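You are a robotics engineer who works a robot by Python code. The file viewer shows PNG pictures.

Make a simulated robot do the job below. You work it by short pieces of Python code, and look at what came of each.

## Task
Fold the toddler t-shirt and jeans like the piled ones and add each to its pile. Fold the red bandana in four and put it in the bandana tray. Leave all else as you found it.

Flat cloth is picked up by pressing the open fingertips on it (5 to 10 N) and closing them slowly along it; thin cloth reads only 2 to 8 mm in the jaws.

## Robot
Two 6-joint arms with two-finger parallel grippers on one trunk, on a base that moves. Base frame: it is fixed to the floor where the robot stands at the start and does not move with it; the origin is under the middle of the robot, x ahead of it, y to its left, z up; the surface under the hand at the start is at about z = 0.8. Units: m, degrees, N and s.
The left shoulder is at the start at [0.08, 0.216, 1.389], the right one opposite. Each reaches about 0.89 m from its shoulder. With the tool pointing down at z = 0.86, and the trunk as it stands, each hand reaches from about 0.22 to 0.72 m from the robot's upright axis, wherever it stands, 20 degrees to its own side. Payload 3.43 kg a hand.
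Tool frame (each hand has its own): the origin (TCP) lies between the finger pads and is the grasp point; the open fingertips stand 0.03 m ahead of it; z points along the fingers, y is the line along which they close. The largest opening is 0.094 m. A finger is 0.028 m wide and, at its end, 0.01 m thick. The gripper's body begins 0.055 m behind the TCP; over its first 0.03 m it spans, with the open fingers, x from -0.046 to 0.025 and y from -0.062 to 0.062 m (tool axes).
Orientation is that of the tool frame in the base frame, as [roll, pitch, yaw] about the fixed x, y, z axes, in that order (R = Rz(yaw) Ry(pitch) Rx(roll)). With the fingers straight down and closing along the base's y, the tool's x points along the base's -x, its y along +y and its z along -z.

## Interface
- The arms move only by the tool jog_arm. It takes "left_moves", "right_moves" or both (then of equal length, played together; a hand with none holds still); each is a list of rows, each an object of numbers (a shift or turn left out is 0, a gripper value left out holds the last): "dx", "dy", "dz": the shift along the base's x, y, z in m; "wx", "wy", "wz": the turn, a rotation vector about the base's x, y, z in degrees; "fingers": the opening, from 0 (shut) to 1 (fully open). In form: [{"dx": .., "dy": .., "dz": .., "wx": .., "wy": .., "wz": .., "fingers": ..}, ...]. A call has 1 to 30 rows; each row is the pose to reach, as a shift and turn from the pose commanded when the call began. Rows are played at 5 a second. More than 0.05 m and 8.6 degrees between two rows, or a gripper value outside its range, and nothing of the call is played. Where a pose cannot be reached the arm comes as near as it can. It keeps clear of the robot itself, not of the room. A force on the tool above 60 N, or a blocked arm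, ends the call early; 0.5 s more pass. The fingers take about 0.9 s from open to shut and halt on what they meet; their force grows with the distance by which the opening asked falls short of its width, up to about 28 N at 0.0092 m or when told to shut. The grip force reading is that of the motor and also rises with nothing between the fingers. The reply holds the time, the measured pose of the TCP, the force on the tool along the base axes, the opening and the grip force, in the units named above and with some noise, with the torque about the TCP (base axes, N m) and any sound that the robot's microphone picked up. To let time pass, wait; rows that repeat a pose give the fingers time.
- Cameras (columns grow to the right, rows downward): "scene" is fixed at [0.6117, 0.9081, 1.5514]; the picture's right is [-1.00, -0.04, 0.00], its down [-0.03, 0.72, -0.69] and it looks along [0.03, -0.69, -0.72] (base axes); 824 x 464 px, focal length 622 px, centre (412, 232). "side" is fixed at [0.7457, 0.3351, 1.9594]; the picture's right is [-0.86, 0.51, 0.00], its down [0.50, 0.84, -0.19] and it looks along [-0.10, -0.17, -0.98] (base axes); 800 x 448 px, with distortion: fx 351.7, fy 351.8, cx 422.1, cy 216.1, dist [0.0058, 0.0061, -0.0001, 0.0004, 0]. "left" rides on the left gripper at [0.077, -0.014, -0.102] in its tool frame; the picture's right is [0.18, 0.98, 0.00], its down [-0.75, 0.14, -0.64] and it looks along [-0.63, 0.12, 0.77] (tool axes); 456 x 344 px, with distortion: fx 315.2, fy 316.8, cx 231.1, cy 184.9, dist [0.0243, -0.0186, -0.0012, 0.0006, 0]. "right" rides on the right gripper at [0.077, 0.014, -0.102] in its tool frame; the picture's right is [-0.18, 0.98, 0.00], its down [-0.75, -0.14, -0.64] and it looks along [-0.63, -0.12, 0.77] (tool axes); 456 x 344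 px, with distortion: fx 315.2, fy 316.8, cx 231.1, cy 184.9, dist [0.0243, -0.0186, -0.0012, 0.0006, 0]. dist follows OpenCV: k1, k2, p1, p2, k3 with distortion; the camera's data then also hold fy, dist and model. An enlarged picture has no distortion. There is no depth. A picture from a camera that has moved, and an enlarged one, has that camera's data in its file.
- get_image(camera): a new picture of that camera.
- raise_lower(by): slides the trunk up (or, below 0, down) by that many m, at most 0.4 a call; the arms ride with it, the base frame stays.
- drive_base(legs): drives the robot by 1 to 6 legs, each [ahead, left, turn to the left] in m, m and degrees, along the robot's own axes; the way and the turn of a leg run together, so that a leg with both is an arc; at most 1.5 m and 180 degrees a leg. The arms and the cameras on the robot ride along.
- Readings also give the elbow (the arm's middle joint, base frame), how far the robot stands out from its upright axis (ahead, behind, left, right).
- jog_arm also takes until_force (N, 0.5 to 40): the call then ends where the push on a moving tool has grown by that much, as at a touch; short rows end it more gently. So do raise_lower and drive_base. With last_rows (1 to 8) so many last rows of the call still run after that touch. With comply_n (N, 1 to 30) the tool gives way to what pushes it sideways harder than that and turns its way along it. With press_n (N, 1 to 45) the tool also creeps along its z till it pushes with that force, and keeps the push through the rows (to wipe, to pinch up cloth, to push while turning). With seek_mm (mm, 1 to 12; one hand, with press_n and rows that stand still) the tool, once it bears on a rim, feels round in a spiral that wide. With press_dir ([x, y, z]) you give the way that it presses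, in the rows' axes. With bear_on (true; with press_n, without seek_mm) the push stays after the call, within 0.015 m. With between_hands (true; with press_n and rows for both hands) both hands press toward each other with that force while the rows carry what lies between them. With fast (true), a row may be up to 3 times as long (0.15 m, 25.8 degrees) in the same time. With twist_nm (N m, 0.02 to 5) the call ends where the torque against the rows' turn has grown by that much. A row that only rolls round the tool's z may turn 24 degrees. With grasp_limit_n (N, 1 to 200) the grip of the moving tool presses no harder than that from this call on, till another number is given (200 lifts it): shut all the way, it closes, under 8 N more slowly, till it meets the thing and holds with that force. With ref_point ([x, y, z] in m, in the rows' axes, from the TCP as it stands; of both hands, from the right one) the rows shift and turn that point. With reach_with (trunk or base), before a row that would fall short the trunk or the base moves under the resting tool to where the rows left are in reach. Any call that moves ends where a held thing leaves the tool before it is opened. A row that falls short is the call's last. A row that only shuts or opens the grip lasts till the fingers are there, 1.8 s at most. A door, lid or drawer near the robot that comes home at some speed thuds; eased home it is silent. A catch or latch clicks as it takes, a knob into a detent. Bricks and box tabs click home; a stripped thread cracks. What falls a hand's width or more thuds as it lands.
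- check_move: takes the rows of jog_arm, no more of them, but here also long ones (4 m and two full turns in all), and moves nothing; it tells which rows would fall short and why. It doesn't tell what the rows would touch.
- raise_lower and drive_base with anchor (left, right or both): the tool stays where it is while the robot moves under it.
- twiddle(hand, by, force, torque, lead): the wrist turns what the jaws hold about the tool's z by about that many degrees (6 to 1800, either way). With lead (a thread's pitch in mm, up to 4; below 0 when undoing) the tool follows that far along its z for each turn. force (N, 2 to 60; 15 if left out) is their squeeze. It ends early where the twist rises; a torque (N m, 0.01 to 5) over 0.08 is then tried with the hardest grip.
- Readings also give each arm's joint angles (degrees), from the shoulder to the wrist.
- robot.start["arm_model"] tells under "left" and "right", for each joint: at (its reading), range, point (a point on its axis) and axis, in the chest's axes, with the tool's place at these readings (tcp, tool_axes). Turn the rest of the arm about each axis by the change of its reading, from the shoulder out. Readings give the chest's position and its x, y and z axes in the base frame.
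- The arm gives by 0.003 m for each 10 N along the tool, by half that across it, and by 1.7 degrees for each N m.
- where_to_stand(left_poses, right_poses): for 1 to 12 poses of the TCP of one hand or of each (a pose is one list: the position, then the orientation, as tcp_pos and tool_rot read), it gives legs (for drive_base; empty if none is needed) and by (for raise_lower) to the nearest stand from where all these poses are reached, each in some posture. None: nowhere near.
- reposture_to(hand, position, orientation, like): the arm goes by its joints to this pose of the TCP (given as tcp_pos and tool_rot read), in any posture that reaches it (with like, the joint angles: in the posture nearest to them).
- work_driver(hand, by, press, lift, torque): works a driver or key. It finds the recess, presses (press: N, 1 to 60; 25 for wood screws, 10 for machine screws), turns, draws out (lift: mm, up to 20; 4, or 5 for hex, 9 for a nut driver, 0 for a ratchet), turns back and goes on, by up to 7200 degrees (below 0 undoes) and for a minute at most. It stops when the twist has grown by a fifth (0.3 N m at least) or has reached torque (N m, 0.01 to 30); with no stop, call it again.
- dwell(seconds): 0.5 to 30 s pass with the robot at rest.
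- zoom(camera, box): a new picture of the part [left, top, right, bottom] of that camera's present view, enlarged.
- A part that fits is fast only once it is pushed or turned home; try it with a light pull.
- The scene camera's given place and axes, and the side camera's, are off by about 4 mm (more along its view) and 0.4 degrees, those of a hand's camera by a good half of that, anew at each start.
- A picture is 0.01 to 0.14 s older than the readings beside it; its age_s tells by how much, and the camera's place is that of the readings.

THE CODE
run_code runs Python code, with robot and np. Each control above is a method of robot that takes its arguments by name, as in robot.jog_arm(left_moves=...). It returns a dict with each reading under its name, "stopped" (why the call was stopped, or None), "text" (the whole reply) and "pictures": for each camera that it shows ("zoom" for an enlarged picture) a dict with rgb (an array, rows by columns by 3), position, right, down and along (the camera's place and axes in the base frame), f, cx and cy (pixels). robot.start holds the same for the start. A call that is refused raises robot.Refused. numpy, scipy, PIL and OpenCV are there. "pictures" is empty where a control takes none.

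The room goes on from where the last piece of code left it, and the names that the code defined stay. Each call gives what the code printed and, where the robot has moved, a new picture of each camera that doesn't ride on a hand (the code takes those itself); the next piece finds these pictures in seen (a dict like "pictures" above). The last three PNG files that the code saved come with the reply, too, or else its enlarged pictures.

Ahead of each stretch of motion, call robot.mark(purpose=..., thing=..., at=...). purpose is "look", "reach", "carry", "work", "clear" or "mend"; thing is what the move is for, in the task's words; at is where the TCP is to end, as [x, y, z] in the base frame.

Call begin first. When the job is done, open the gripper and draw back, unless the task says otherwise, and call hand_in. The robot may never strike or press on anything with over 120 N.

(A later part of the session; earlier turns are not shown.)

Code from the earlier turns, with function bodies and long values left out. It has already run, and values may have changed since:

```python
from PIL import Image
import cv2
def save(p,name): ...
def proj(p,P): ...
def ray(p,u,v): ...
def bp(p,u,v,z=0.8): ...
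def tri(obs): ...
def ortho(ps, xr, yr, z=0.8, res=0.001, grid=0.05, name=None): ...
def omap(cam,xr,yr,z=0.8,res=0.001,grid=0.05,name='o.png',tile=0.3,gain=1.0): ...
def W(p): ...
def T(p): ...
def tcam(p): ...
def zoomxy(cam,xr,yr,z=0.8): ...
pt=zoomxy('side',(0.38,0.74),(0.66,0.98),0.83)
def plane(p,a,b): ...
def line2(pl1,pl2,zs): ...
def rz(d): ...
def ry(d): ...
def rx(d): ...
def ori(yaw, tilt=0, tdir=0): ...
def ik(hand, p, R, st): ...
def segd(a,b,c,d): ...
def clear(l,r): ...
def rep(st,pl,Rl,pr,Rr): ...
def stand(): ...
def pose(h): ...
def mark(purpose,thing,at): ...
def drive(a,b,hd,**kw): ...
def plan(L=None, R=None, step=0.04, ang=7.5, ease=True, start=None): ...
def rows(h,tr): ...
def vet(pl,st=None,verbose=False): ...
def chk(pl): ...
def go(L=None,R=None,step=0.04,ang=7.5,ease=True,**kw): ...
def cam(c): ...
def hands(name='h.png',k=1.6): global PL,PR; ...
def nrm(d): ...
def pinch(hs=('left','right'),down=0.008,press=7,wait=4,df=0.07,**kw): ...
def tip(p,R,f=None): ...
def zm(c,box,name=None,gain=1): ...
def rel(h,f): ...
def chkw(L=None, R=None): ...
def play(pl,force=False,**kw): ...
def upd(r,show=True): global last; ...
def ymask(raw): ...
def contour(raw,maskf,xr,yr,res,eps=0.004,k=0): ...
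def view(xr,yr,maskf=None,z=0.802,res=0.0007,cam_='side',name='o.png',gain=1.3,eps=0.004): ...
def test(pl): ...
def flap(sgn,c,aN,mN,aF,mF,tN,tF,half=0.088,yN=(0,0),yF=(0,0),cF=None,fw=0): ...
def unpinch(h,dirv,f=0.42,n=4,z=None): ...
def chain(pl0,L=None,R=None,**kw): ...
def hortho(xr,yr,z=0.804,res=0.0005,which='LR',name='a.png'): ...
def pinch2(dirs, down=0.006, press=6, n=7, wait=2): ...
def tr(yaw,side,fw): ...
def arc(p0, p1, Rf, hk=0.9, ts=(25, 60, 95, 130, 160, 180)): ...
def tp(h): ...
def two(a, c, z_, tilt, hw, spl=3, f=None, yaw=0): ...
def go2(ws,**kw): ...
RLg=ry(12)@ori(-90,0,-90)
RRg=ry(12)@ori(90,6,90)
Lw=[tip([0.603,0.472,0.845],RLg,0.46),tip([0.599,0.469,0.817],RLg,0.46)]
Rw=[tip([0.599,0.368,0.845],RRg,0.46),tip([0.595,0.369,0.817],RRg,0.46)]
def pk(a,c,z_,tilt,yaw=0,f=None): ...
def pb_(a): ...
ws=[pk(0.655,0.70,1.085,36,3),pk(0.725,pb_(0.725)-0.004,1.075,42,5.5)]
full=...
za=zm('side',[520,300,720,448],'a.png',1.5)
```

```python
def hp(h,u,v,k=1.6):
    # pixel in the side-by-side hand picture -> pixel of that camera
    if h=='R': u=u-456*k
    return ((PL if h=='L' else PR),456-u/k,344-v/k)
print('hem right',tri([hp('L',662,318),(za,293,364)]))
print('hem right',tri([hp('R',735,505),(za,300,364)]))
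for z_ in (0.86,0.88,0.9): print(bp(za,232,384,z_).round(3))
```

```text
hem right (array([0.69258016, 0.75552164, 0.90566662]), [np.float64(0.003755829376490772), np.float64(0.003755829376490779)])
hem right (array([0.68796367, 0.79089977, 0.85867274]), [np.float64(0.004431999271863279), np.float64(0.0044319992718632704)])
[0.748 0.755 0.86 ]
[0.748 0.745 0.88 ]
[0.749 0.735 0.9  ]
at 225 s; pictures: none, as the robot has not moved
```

```python
ws=[pk(a,pb_(a)-0.001,z_,t,5.5) for a,z_,t in [(0.712,1.02,46),(0.66,0.995,54),(0.60,0.955,62),(0.55,0.905,69),(0.512,0.873,72)]]
mark('carry','toddler t-shirt',ws[-1][0][0])
go2(ws,step=0.018)
hands()
_=omap('side',(0.38,0.80),(0.62,0.98),z=0.865,res=0.0005,grid=0.05,name='o.png',tile=0.25,gain=1.6)
```

```text
rows 19 Dmax [0.529 0.648] margin [35. 48.] at [0 1] clr 0.020 at 13 elbow z 1.02
t 229.5 stop: None | stand [-0.022  0.575  0.     1.389]
   l [0.4796 0.8274 0.8832] F [-0.6  0.8  1.8] gap 0.0069 gf 21.5
   r [0.489  0.7266 0.8833] F [ 5.5 -2.9  2.3] gap 0.0076 gf 20.4
at 231 s; pictures: scene, side, h.png, o.png
```

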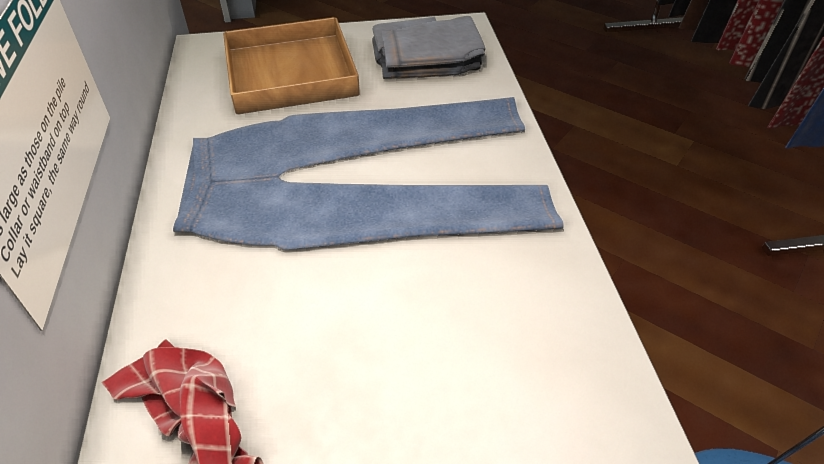

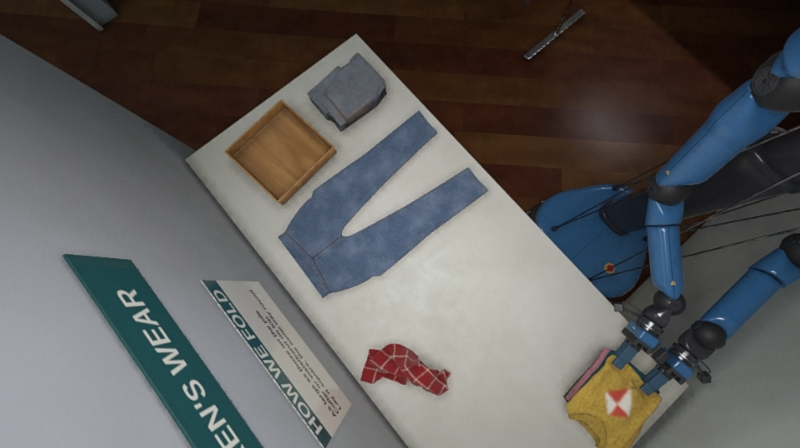

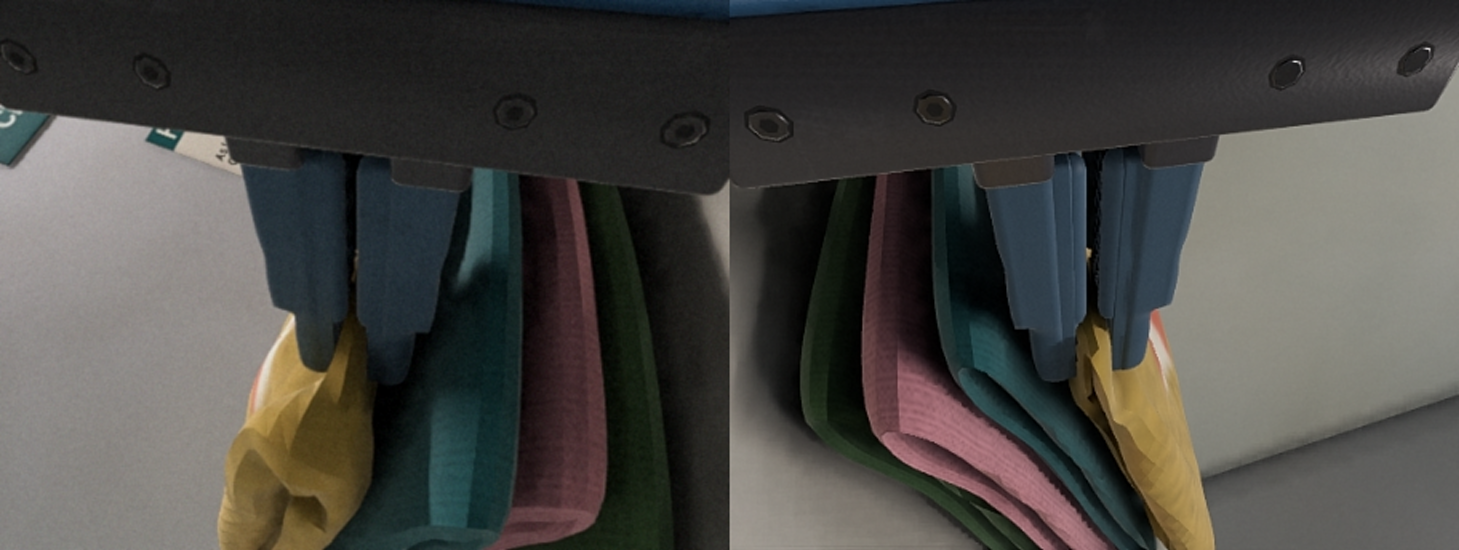

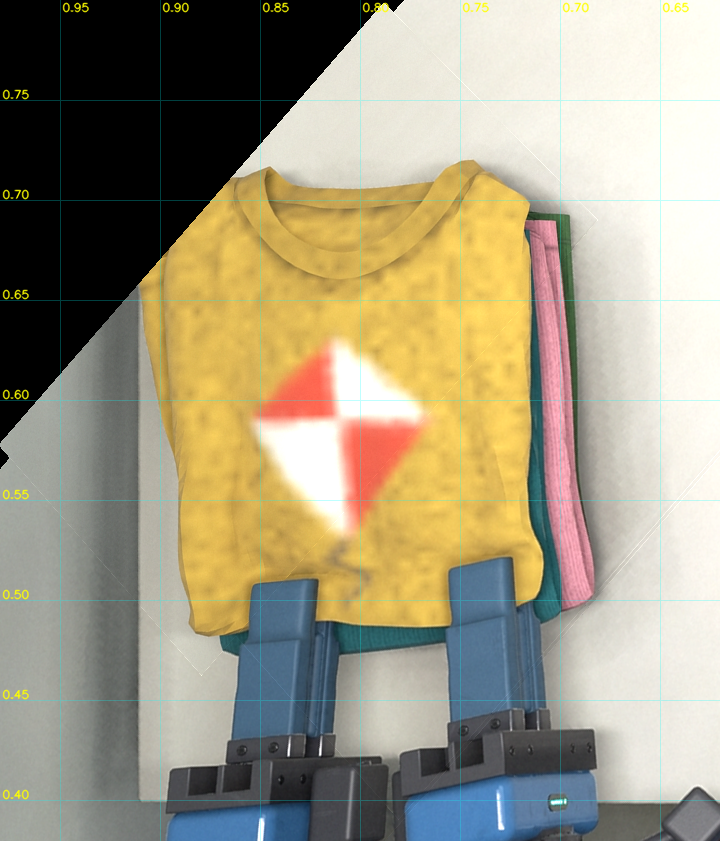

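```python
ws=[pk(0.497,0.795,0.872,72,14)]
mark('carry','toddler t-shirt',ws[-1][0][0])
go2(ws,step=0.006,ang=2)
def outline(name,pts,xr,yr,res,col=(255,0,255)):
    im=np.array(Image.open(name));P=np.array([[(yr[1]-b)/res,(xr[1]-a)/res] for a,b in pts]).round().astype(np.int32)
    cv2.polylines(im,[P],True,col,1,cv2.LINE_AA);save(im,name)
teal=[(0.493,0.708),(0.683,0.737),(0.699,0.771),(0.688,0.871),(0.651,0.913),(0.473,0.878)]
_=omap('side',(0.38,0.80),(0.62,0.98),z=0.875,res=0.0005,grid=0.05,name='o.png',tile=0.25,gain=1.6)
outline('o.png',teal,(0.38,0.80),(0.62,0.98),0.0005)
hands()
```

```text
rows 6 Dmax [0.498 0.599] margin [46. 54.] at [5 0] clr 0.019 at 1 elbow z 1.03
t 232.5 stop: None | stand [-0.021  0.575  0.     1.389]
   l [0.4609 0.8225 0.8815] F [ 0.2 -1.   1.9] gap 0.0069 gf 21.5
   r [0.4858 0.7241 0.8818] F [4.7 1.2 2.8] gap 0.0076 gf 20.4
at 234 s; pictures: scene, side, o.png, h.png
```

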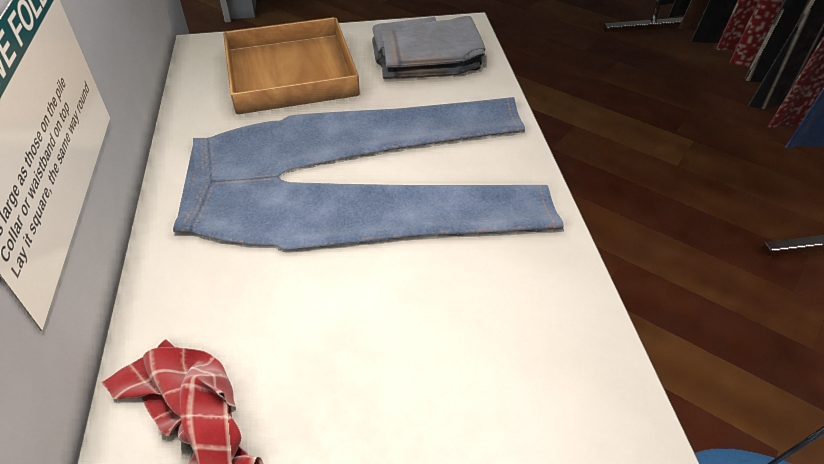

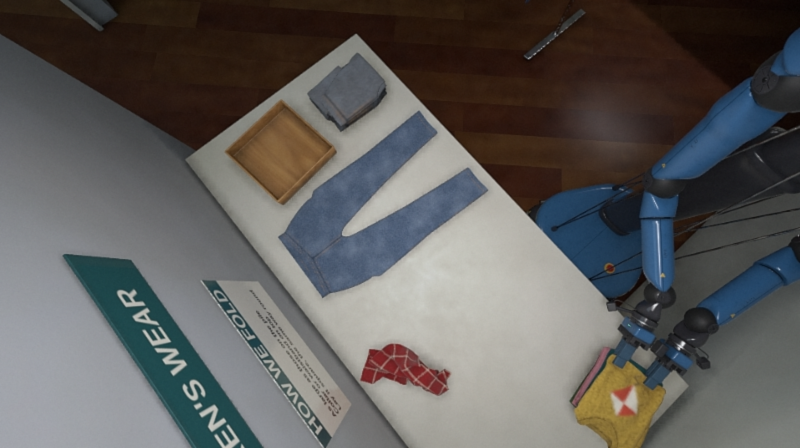

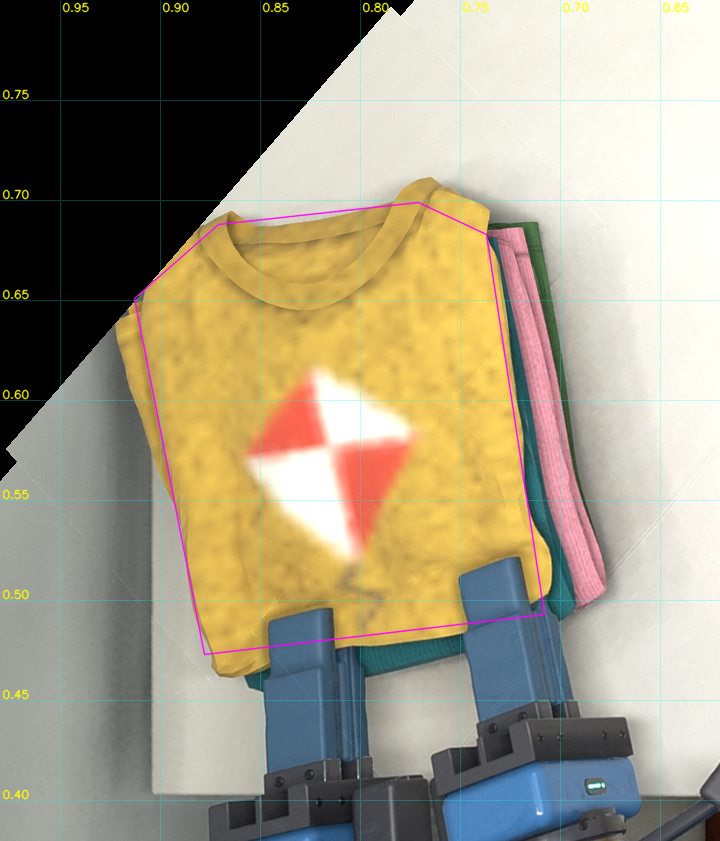

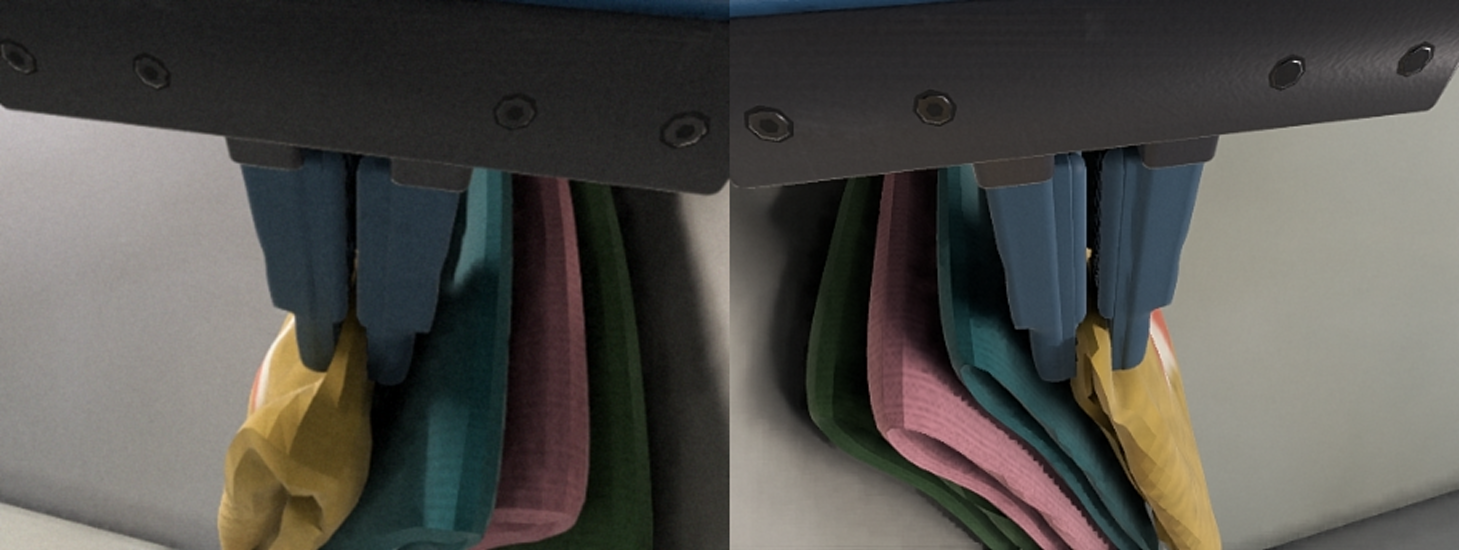

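```python
def cmp_pile(z=0.83):
    cur=zm('side',[545,325,685,448])
    xr=(0.40,0.76);yr=(0.64,0.96)
    ims=[]
    for p in (pt,cur):
        q=dict(p);q['rgb']=np.clip(p['rgb']*1.7,0,255).astype(np.uint8)
        ortho(q,xr,yr,z=z,res=0.00045,grid=0.02,name='o.png');ims.append(np.array(Image.open('o.png')))
    save(np.hstack(ims),'o.png');return cur
cur=cmp_pile()
```

```text
at 238 s; pictures: o.png
```

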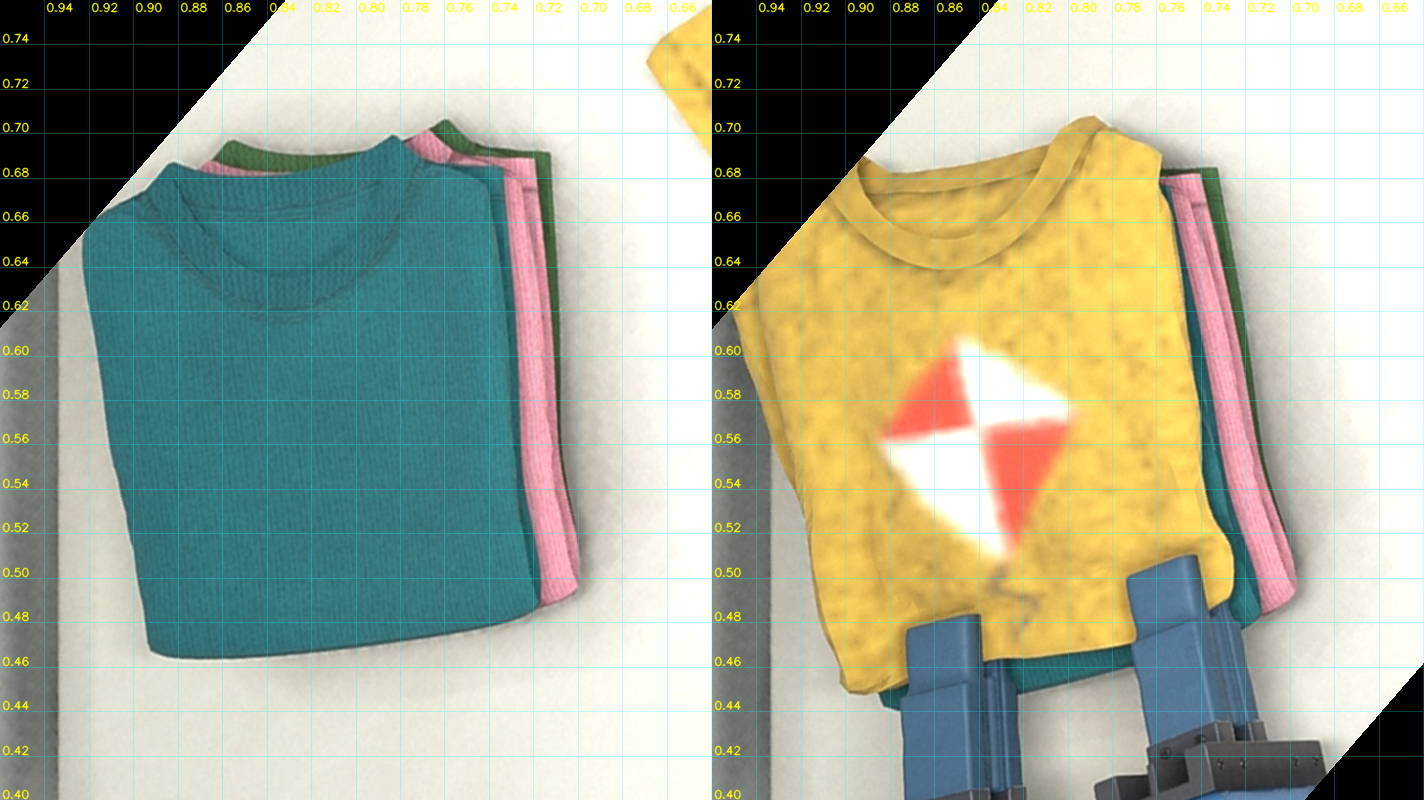

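```python
mark('mend','t-shirt pile',[0.48,0.827,0.883])
go2([pk(0.510,0.796,0.872,72,6)],step=0.006,ang=2)
cur=cmp_pile();import shutil;shutil.copy('o.png','a.png')
mark('carry','toddler t-shirt',[0.465,0.825,0.89])
go2([pk(0.510,0.796,0.881,72,6),pk(0.498,0.796,0.881,72,10.5)],step=0.006,ang=2)
cur=cmp_pile()
hands()
```

```text
rows 6 Dmax [0.499 0.6  ] margin [46. 54.] at [0 5] clr 0.020 at 2 elbow z 1.03
t 239.8 stop: None | stand [-0.022  0.575  0.     1.389]
   l [0.4768 0.8274 0.8814] F [-4.6 -0.1  2.6] gap 0.0069 gf 21.3
   r [0.4884 0.7264 0.8814] F [ 3.6 -1.9  3.9] gap 0.0074 gf 21.1
rows 5 Dmax [0.494 0.596] margin [45. 54.] at [4 1] clr 0.019 at 0 elbow z 1.03
t 241.7 stop: None | stand [-0.021  0.575  0.     1.389]
   l [0.4651 0.8254 0.8897] F [-1.7  1.  -0.9] gap 0.007 gf 21.6
   r [0.4831 0.7251 0.8891] F [ 5.1 -2.   0.2] gap 0.0076 gf 20.5
at 243 s; pictures: scene, side, a.png, o.png, h.png
```

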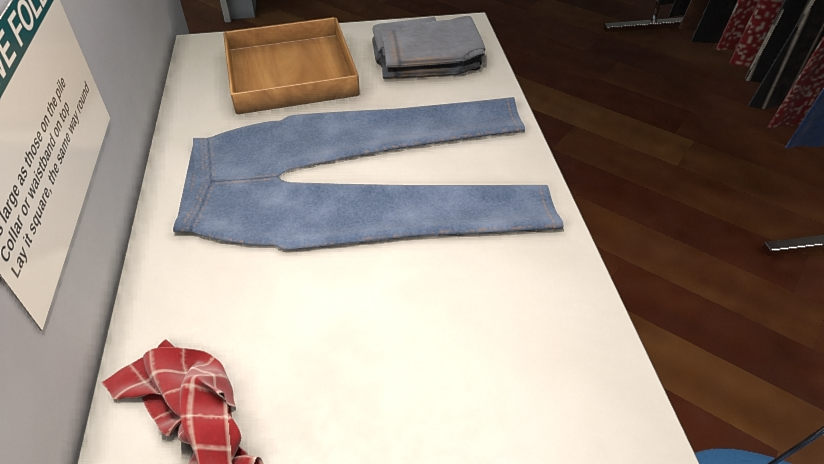

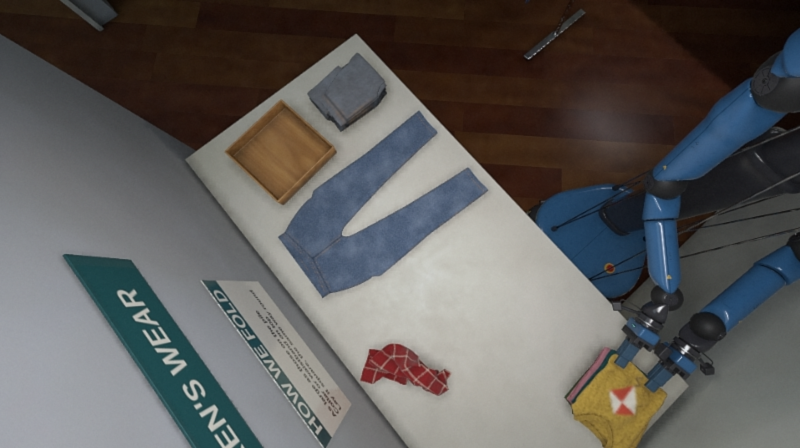

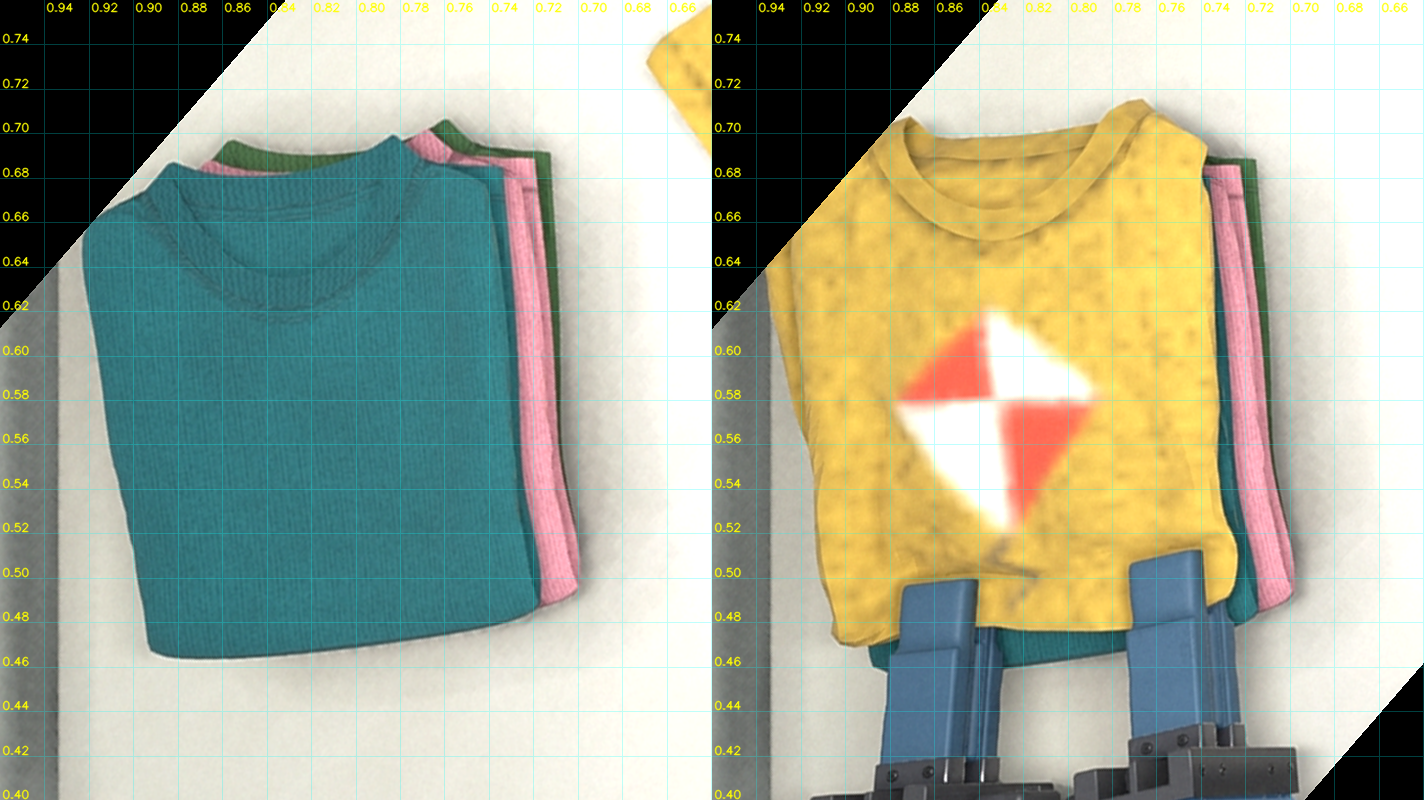

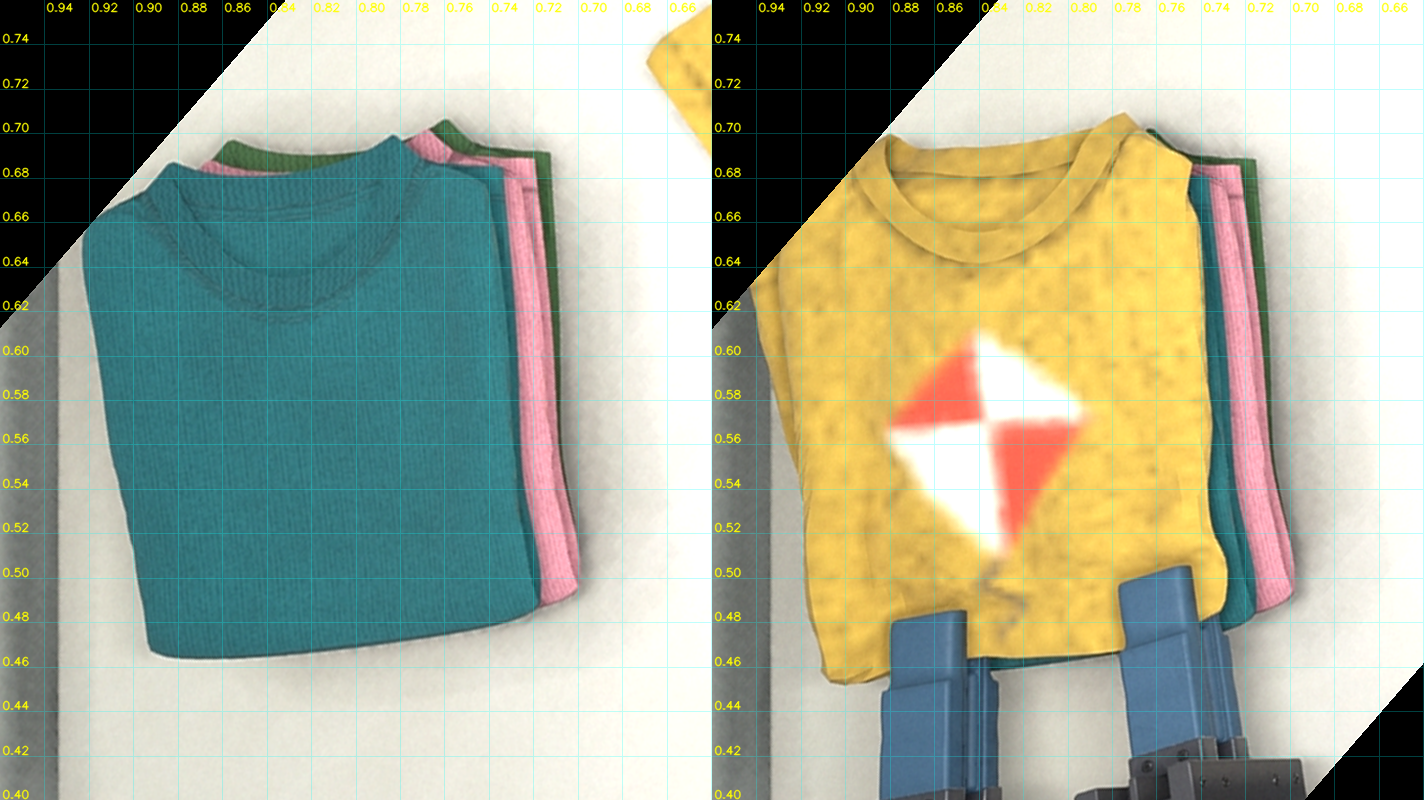

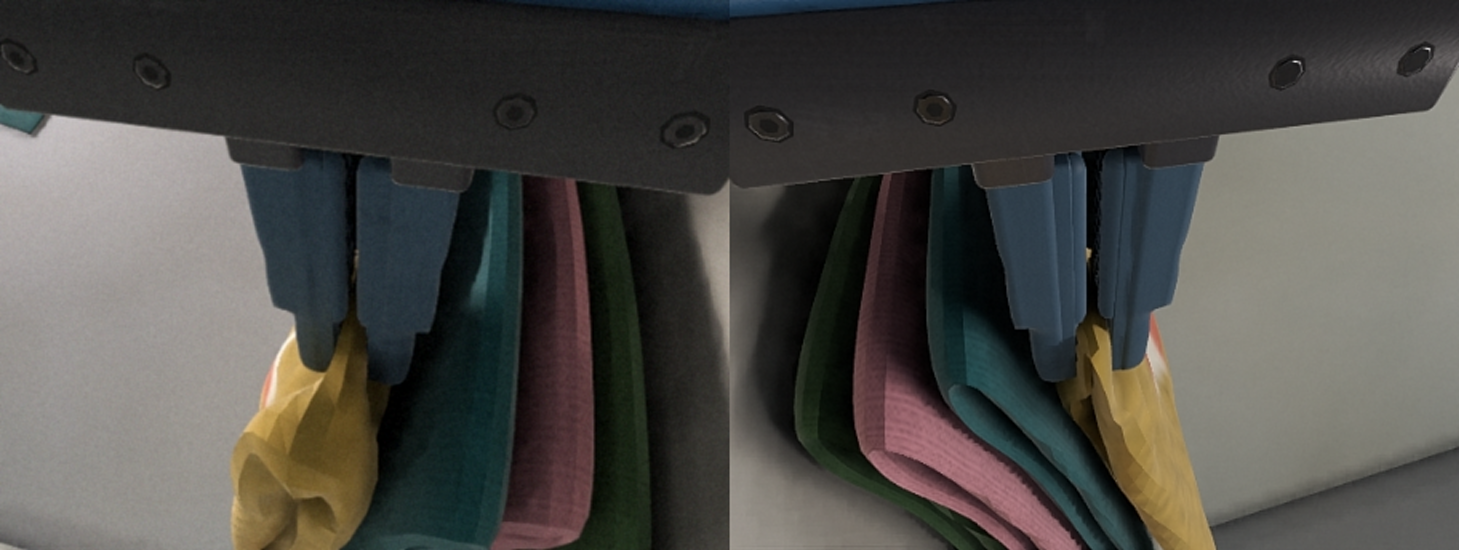

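```python
ws=[pk(0.498,0.796,0.885,72,10.5,0.15),pk(0.498,0.796,0.889,72,10.5,0.24),pk(0.497,0.796,0.889,72,10.5,0.25),pk(0.465,0.790,0.887,72,10.5,0.25),pk(0.44,0.785,0.89,70,10.5,0.28),pk(0.43,0.775,0.93,62,9,0.35)]
mark('clear','toddler t-shirt',ws[-1][0][0])
pl0={'left':[w[0] for w in ws[:3]],'right':[w[1] for w in ws[:3]]}
play(chain(pl0,[w[0] for w in ws[3:]],[w[1] for w in ws[3:]],step=[0.012,0.015,0.025]))
cur=cmp_pile(0.865)
hands()
```

```text
rows 11 Dmax [0.481 0.58 ] margin [22. 46.] at [10 10] clr 0.020 at 8 elbow z 1.03
t 246.8 stop: None | stand [-0.021  0.575  0.     1.389]
   l [0.3991 0.8058 0.9434] F [-1.  -0.3  0.2] gap 0.034 gf 0.0
   r [0.4139 0.7054 0.9436] F [ 2.9  0.3 -1.1] gap 0.0316 gf 0.0
at 247 s; pictures: scene, side, o.png, h.png
```

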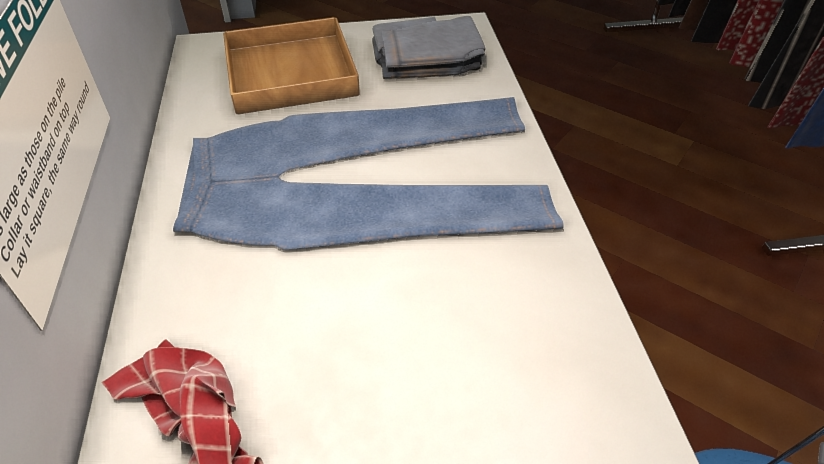

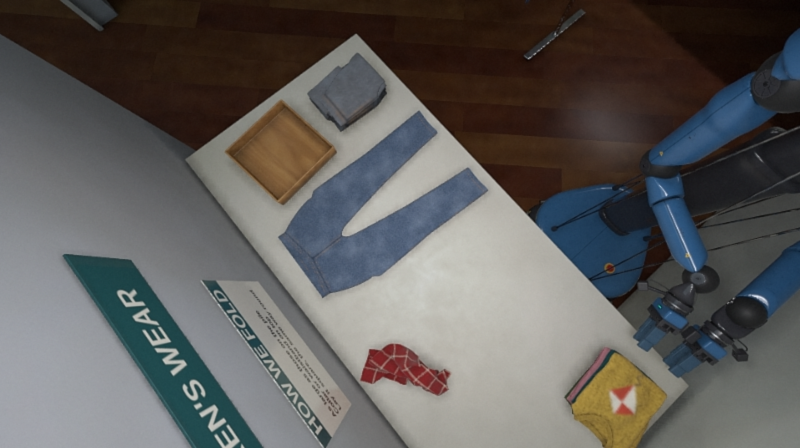

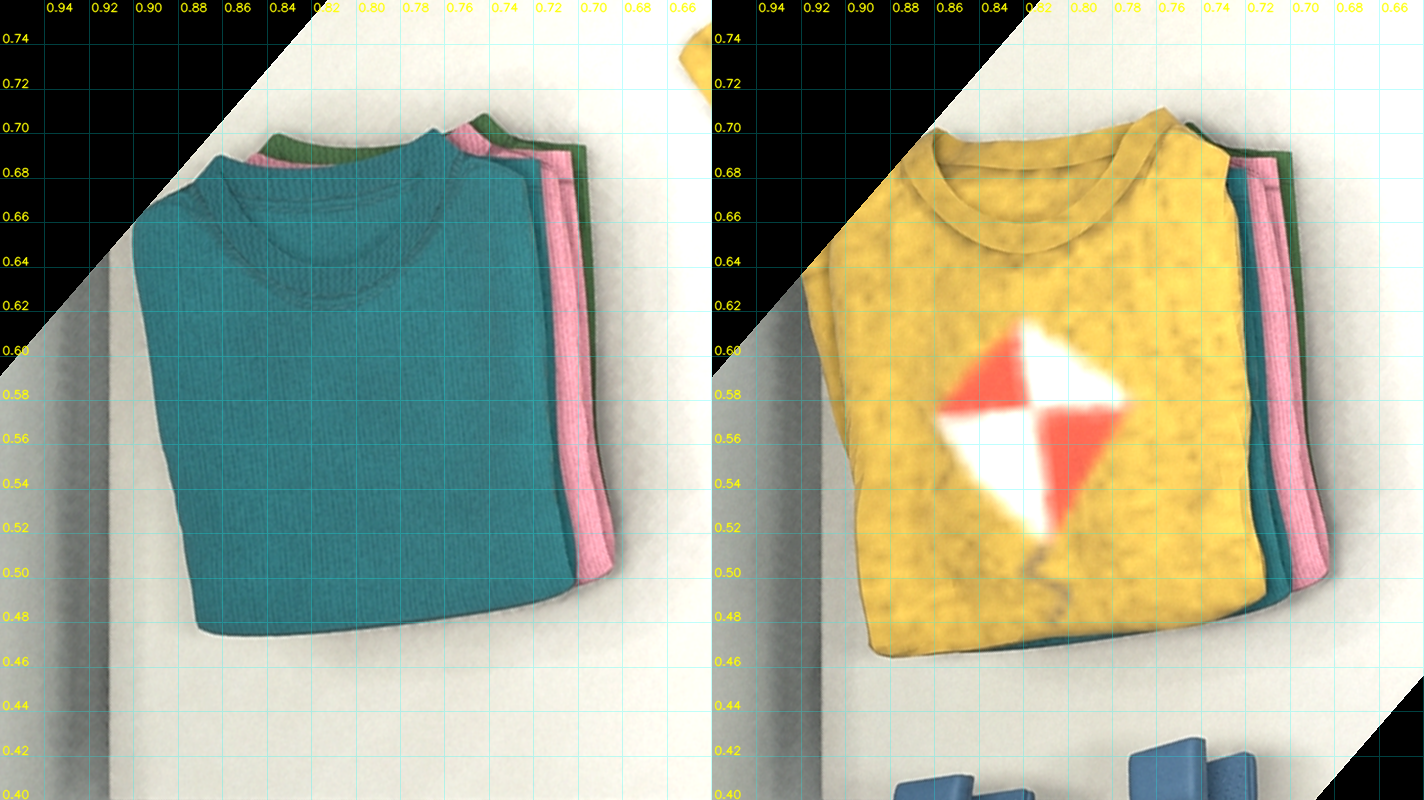

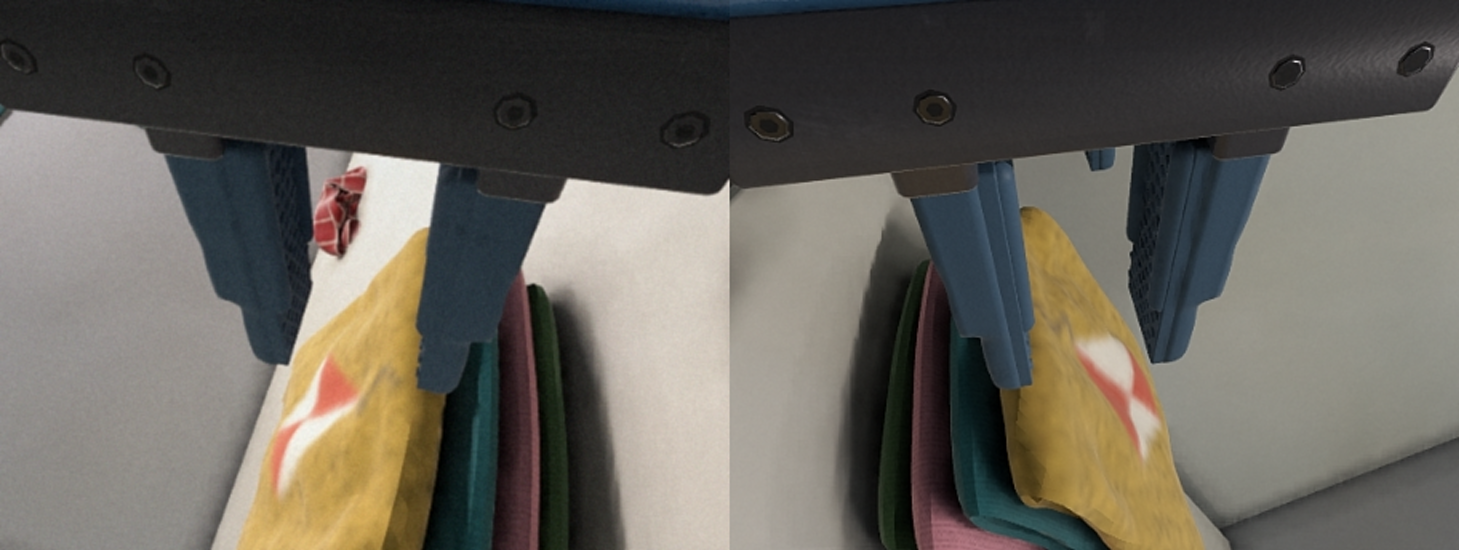

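```python
save(np.clip(cur['rgb']*1.6,0,255).astype(np.uint8),'a.png')
def o2p(p,a,b,z): return (p,*proj(p,[a,b,z])[0])
print('kite top',tri([o2p(cur,0.615,0.82,0.865),hp('L',278,493),hp('R',1147,462)]))
print('kite mid',tri([o2p(cur,0.577,0.816,0.865),hp('L',312,417),hp('R',1130,397)]))
print('kite low',tri([o2p(cur,0.517,0.809,0.865),hp('L',360,398),hp('R',1077,343)]))
```

```text
kite top (array([0.62953322, 0.81776223, 0.87486538]), [np.float64(0.013331667423849591), np.float64(0.021593982436654512), np.float64(0.020454184745992355)])
kite mid (array([0.57981508, 0.80245729, 0.88936056]), [np.float64(0.0020028450882978973), np.float64(0.0019471041385603761), np.float64(0.0025341210609114632)])
kite low (array([0.51987819, 0.79886975, 0.88710993]), [np.float64(0.0031493461155018406), np.float64(0.0011941900211128991), np.float64(0.0034738669722944667)])
at 247 s; pictures: a.png
```

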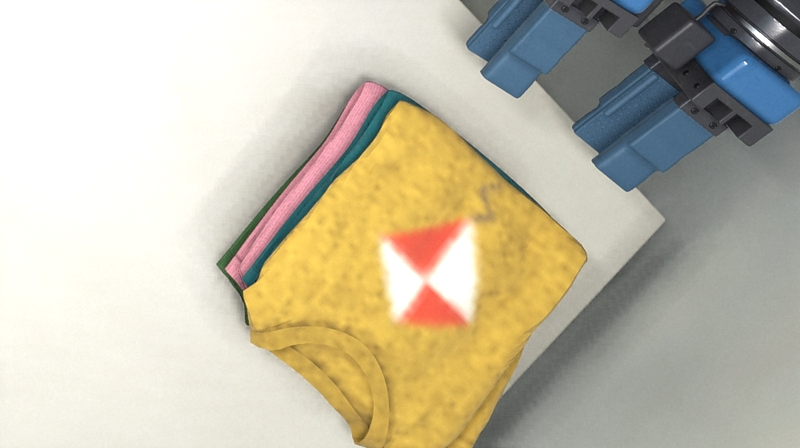

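```python
def bmask(raw):
    r,g,b=[raw[...,i].astype(int) for i in range(3)]
    return ((b-r>14)&(b-r<90)&(g<200)&(r>40)).astype(np.uint8)
_=view((0.36,1.12),(-0.40,0.2),bmask,z=0.805,res=0.0008,name='a.png')
def swing(phi,H,hw=0.16,tl=(0,0),z_=0.815):
    Y=rz(phi);H=np.array([H[0],H[1],z_])
    return (tip(H+Y@[0,hw,0],ori(phi,tl[0],0)),tip(H-Y@[0,hw,0],ori(phi,tl[1],25+phi*0.25)))
SW=[(-2,(0.845,-0.102),(0,0)),(15,(0.835,-0.012),(5,15)),(30,(0.81,0.065),(8,24)),(45,(0.77,0.135),(10,30)),(60,(0.72,0.195),(10,32)),(75,(0.665,0.24),(6,32)),(90,(0.61,0.27),(0,30))]
for st in [(0.22,-0.03,0,1.389),(0.22,0.0,0,1.35)]:
    for ph,H,tl in SW:
        l,r=swing(ph,H,tl=tl);rep(st,l[0],l[1],r[0],r[1])
    print()
```

```text
[[1.058, 0.015], [1.03, 0.019], [0.953, 0.057], [0.894, 0.069], [0.872, 0.083], [0.693, 0.082], [0.417, 0.104], [0.414, -0.002], [0.427, 0.001], [0.438, -0.006], [0.505, -0.01], [0.509, -0.015], [0.741, -0.05], [0.743, -0.055], [0.867, -0.082], [0.886, -0.102], [0.858, -0.12], [0.73, -0.139], [0.425, -0.164], [0.422, -0.17], [0.409, -0.165], [0.4, -0.27], [0.627, -0.27], [0.857, -0.284], [0.886, -0.269], [0.945, -0.263], [1.02, -0.234], [1.049, -0.236]]
L [-13.  39.  43.   0. -82.  11.] D0.659 R [  2.  32.  55.  -0. -87.   0.] D0.637 clr 0.180 
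L [ -5.  19.  75.  -0. -90.  20.] D0.584 R [ -5.  29.  58.   6. -74. -11.] D0.630 clr 0.189 
L [  3.   7.  93.   0. -91.  27.] D0.524 R [-13.  29.  56.   9. -63. -19.] D0.635 clr 0.191 
L [ 11.  -5. 106.   2. -91.  34.] D0.470 R [-22.  31.  52.   9. -54. -26.] D0.644 clr 0.189 
L [ 20. -16. 115.   3. -90.  40.] D0.428 R [-31.  35.  44.   6. -47. -32.] D0.659 clr 0.183 
L [ 27. -23. 121.   3. -93.  48.] D0.400 R [-40.  41.  33.   3. -42. -37.] D0.673 clr 0.170 
L [ 29. -30. 125.   0. -96.  61.] D0.380 R [-48.  52.  12.  -0. -34. -42.] D0.688 clr 0.142 BAD

L [-16.  39.  51.   0. -89.  14.] D0.647 R [  5.  32.  63.  -0. -95.  -3.] D0.619 clr 0.180 
L [ -9.  20.  81.  -1. -96.  24.] D0.566 R [ -2.  28.  67.   7. -82. -13.] D0.608 clr 0.189 
L [ -2.   7.  99.  -0. -98.  32.] D0.500 R [-10.  27.  67.   9. -72. -21.] D0.609 clr 0.191 
L [  6.  -5. 113.   1. -98.  39.] D0.440 R [-19.  27.  65.  10. -63. -28.] D0.614 clr 0.189 
L [ 14. -16. 123.   2. -97.  47.] D0.392 R [-28.  29.  61.   7. -59. -34.] D0.625 clr 0.183 
L [ 19. -25. 129.   2. -99.  56.] D0.360 R [-37.  32.  56.   4. -56. -39.] D0.636 clr 0.167 
L [  20.  -32.  133.    0. -102.   70.] D0.340 R [-46.  36.  49.   1. -56. -45.] D0.649 clr 0.124
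at 247 s; pictures: a.png
```

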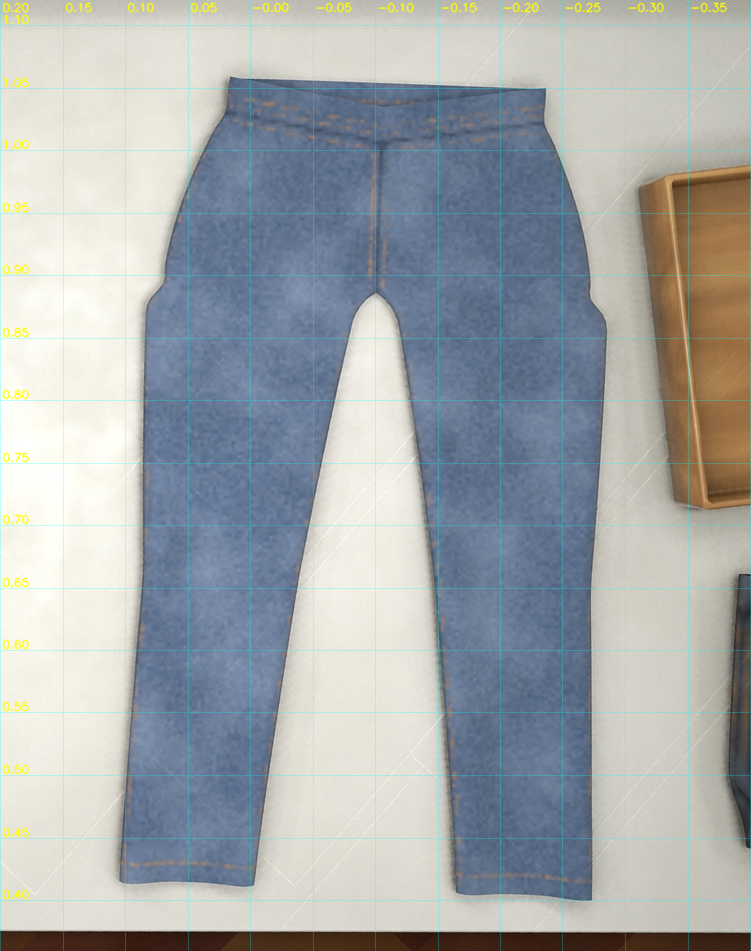

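```python
def swing(phi,H,hw=0.115,tl=(0,0),z_=0.815,f=None):
    Y=rz(phi);H=np.array([H[0],H[1],z_])
    return (tip(H+Y@[0,hw,0],ori(phi-90,tl[0],0),f),tip(H-Y@[0,hw,0],ori(phi-90,tl[1],10+phi*0.4),f))
mark('reach','jeans',[0.845,0.014,0.84])
drive(0.22,-0.03,0)
g=swing(-2,(0.845,-0.102),z_=0.815,f=0.5);g1=swing(-2,(0.842,-0.102),z_=0.85,f=0.5)
go([tip([0.76,0.12,0.90],ori(-88,32,0),0.42),g1[0],g[0]],[tip([0.76,-0.09,0.90],ori(0,30,0),0.42),g1[1],g[1]],ang=8)
hands()
```

```text
t 250.3 stop: None | stand [ 0.214 -0.042 -0.4    1.389]
   l [0.6344 0.1884 0.9437] F [-0.2 -0.4  0.3] gap 0.034 gf 0.0
   r [0.649  0.0875 0.9436] F [ 4.3 -1.   0.9] gap 0.0316 gf 0.0
rows 27 Dmax [0.669 0.646] margin [22. 20.] at [ 1 22] clr 0.025 at 0 elbow z 1.02
right hand would fall short: row 24, 25, 26, 27 (row 24: joint 6 at its end (1 is at the shoulder); short by 0.005 m and 136.0 degrees; another posture of the arm reaches the last pose; with reach_with the robot looks for a place from which the rows are in reach)
Traceback (most recent call last):
  File "code74", line 8, in <module>
    go([tip([0.76,0.12,0.90],ori(-88,32,0),0.42),g1[0],g[0]],[tip([0.76,-0.09,0.90],ori(0,30,0),0.42),g1[1],g[1]],ang=8)
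    ~~^^^^^^^^^^^^^^^^^^^^^^^^^^^^^^^^^^^^^^^^^^^^^^^^^^^^^^^^^^^^^^^^^^^^^^^^^^^^^^^^^^^^^^^^^^^^^^^^^^^^^^^^^^^^^^^^^^
  File "code8", line 83, in go
    def go(L=None,R=None,step=0.04,ang=7.5,ease=True,**kw): return play(plan(L,R,step,ang,ease),**kw)
                                                                   ~~~~^^^^^^^^^^^^^^^^^^^^^^^^^^^^^^
  File "code20", line 10, in play
    if not force: raise RuntimeError('short')
                  ^^^^^^^^^^^^^^^^^^^^^^^^^^^
RuntimeError: short
at 250 s; pictures: scene, side
```

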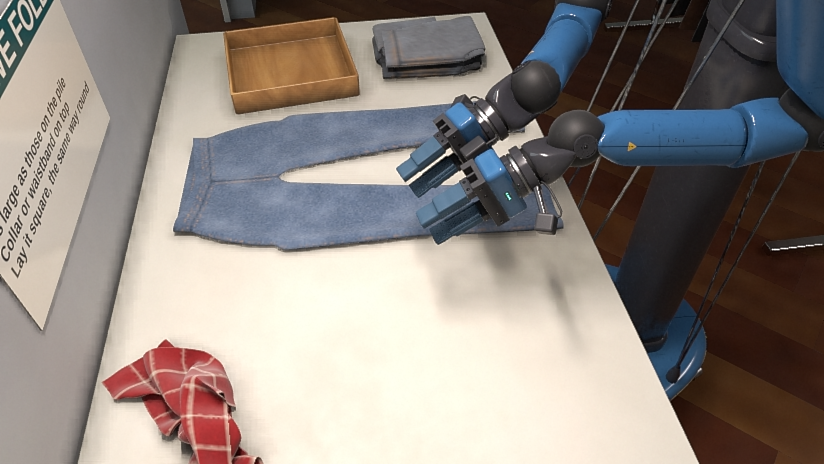

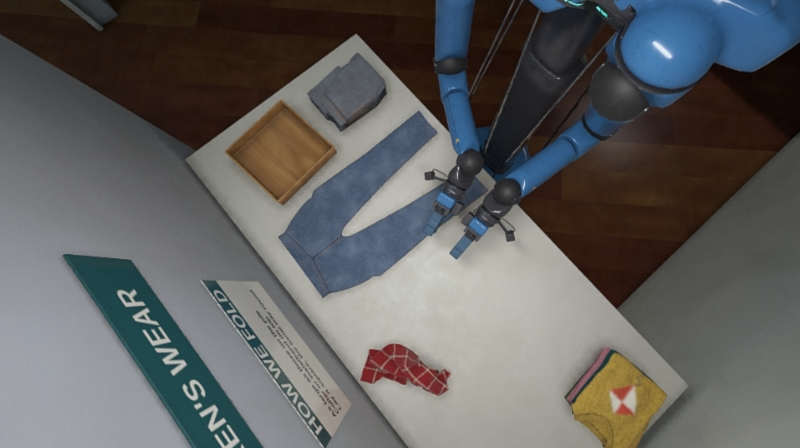

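```python
def swing(phi,H,hw=0.115,tl=(0,0),z_=0.815,f=None):
    Y=rz(phi);H=np.array([H[0],H[1],z_])
    return (tip(H+Y@[0,hw,0],ori(phi-90,tl[0],0),f),tip(H-Y@[0,hw,0],ori(phi+90,tl[1],10+phi*0.4),f))
g=swing(-2,(0.845,-0.102),z_=0.814,f=0.5);g1=swing(-2,(0.84,-0.102),z_=0.85,f=0.5,tl=(4,4))
mark('reach','jeans',g[0][0])
go([tip([0.76,0.11,0.895],ori(-88,32,0),0.42),g1[0],g[0]],[tip([0.76,-0.08,0.895],ori(92,30,0),0.42),g1[1],g[1]])
r=pinch2({'left':[1,0,0],'right':[1,0,0]},down=0.007,n=9,press=7)
hands()
```

```text
rows 12 Dmax [0.669 0.647] margin [22. 23.] at [0 9] clr 0.030 at 0 elbow z 1.02
t 253.7 stop: None | stand [ 0.213 -0.039 -0.3    1.389]
   l [0.8488 0.0147 0.8435] F [0.1 1.  0.8] gap 0.0461 gf 0.0
   r [ 0.8402 -0.2151  0.8441] F [0.4 1.1 0.2] gap 0.0473 gf 0.1
t 256.0 stop: None | stand [ 0.211 -0.039 -0.3    1.389]
   l [0.8578 0.014  0.834 ] F [-1.   0.6  4.7] gap 0.021 gf 1.2
   r [ 0.8514 -0.2149  0.8329] F [-1.9  0.6  6.3] gap 0.0207 gf 1.0
   ['left hand out of reach, approached as far as the arm can: row 8 (row 8: the arm is stretched; short by 0.002 m and 0.0 degrees)']
at 256 s; pictures: scene, side, h.png
```

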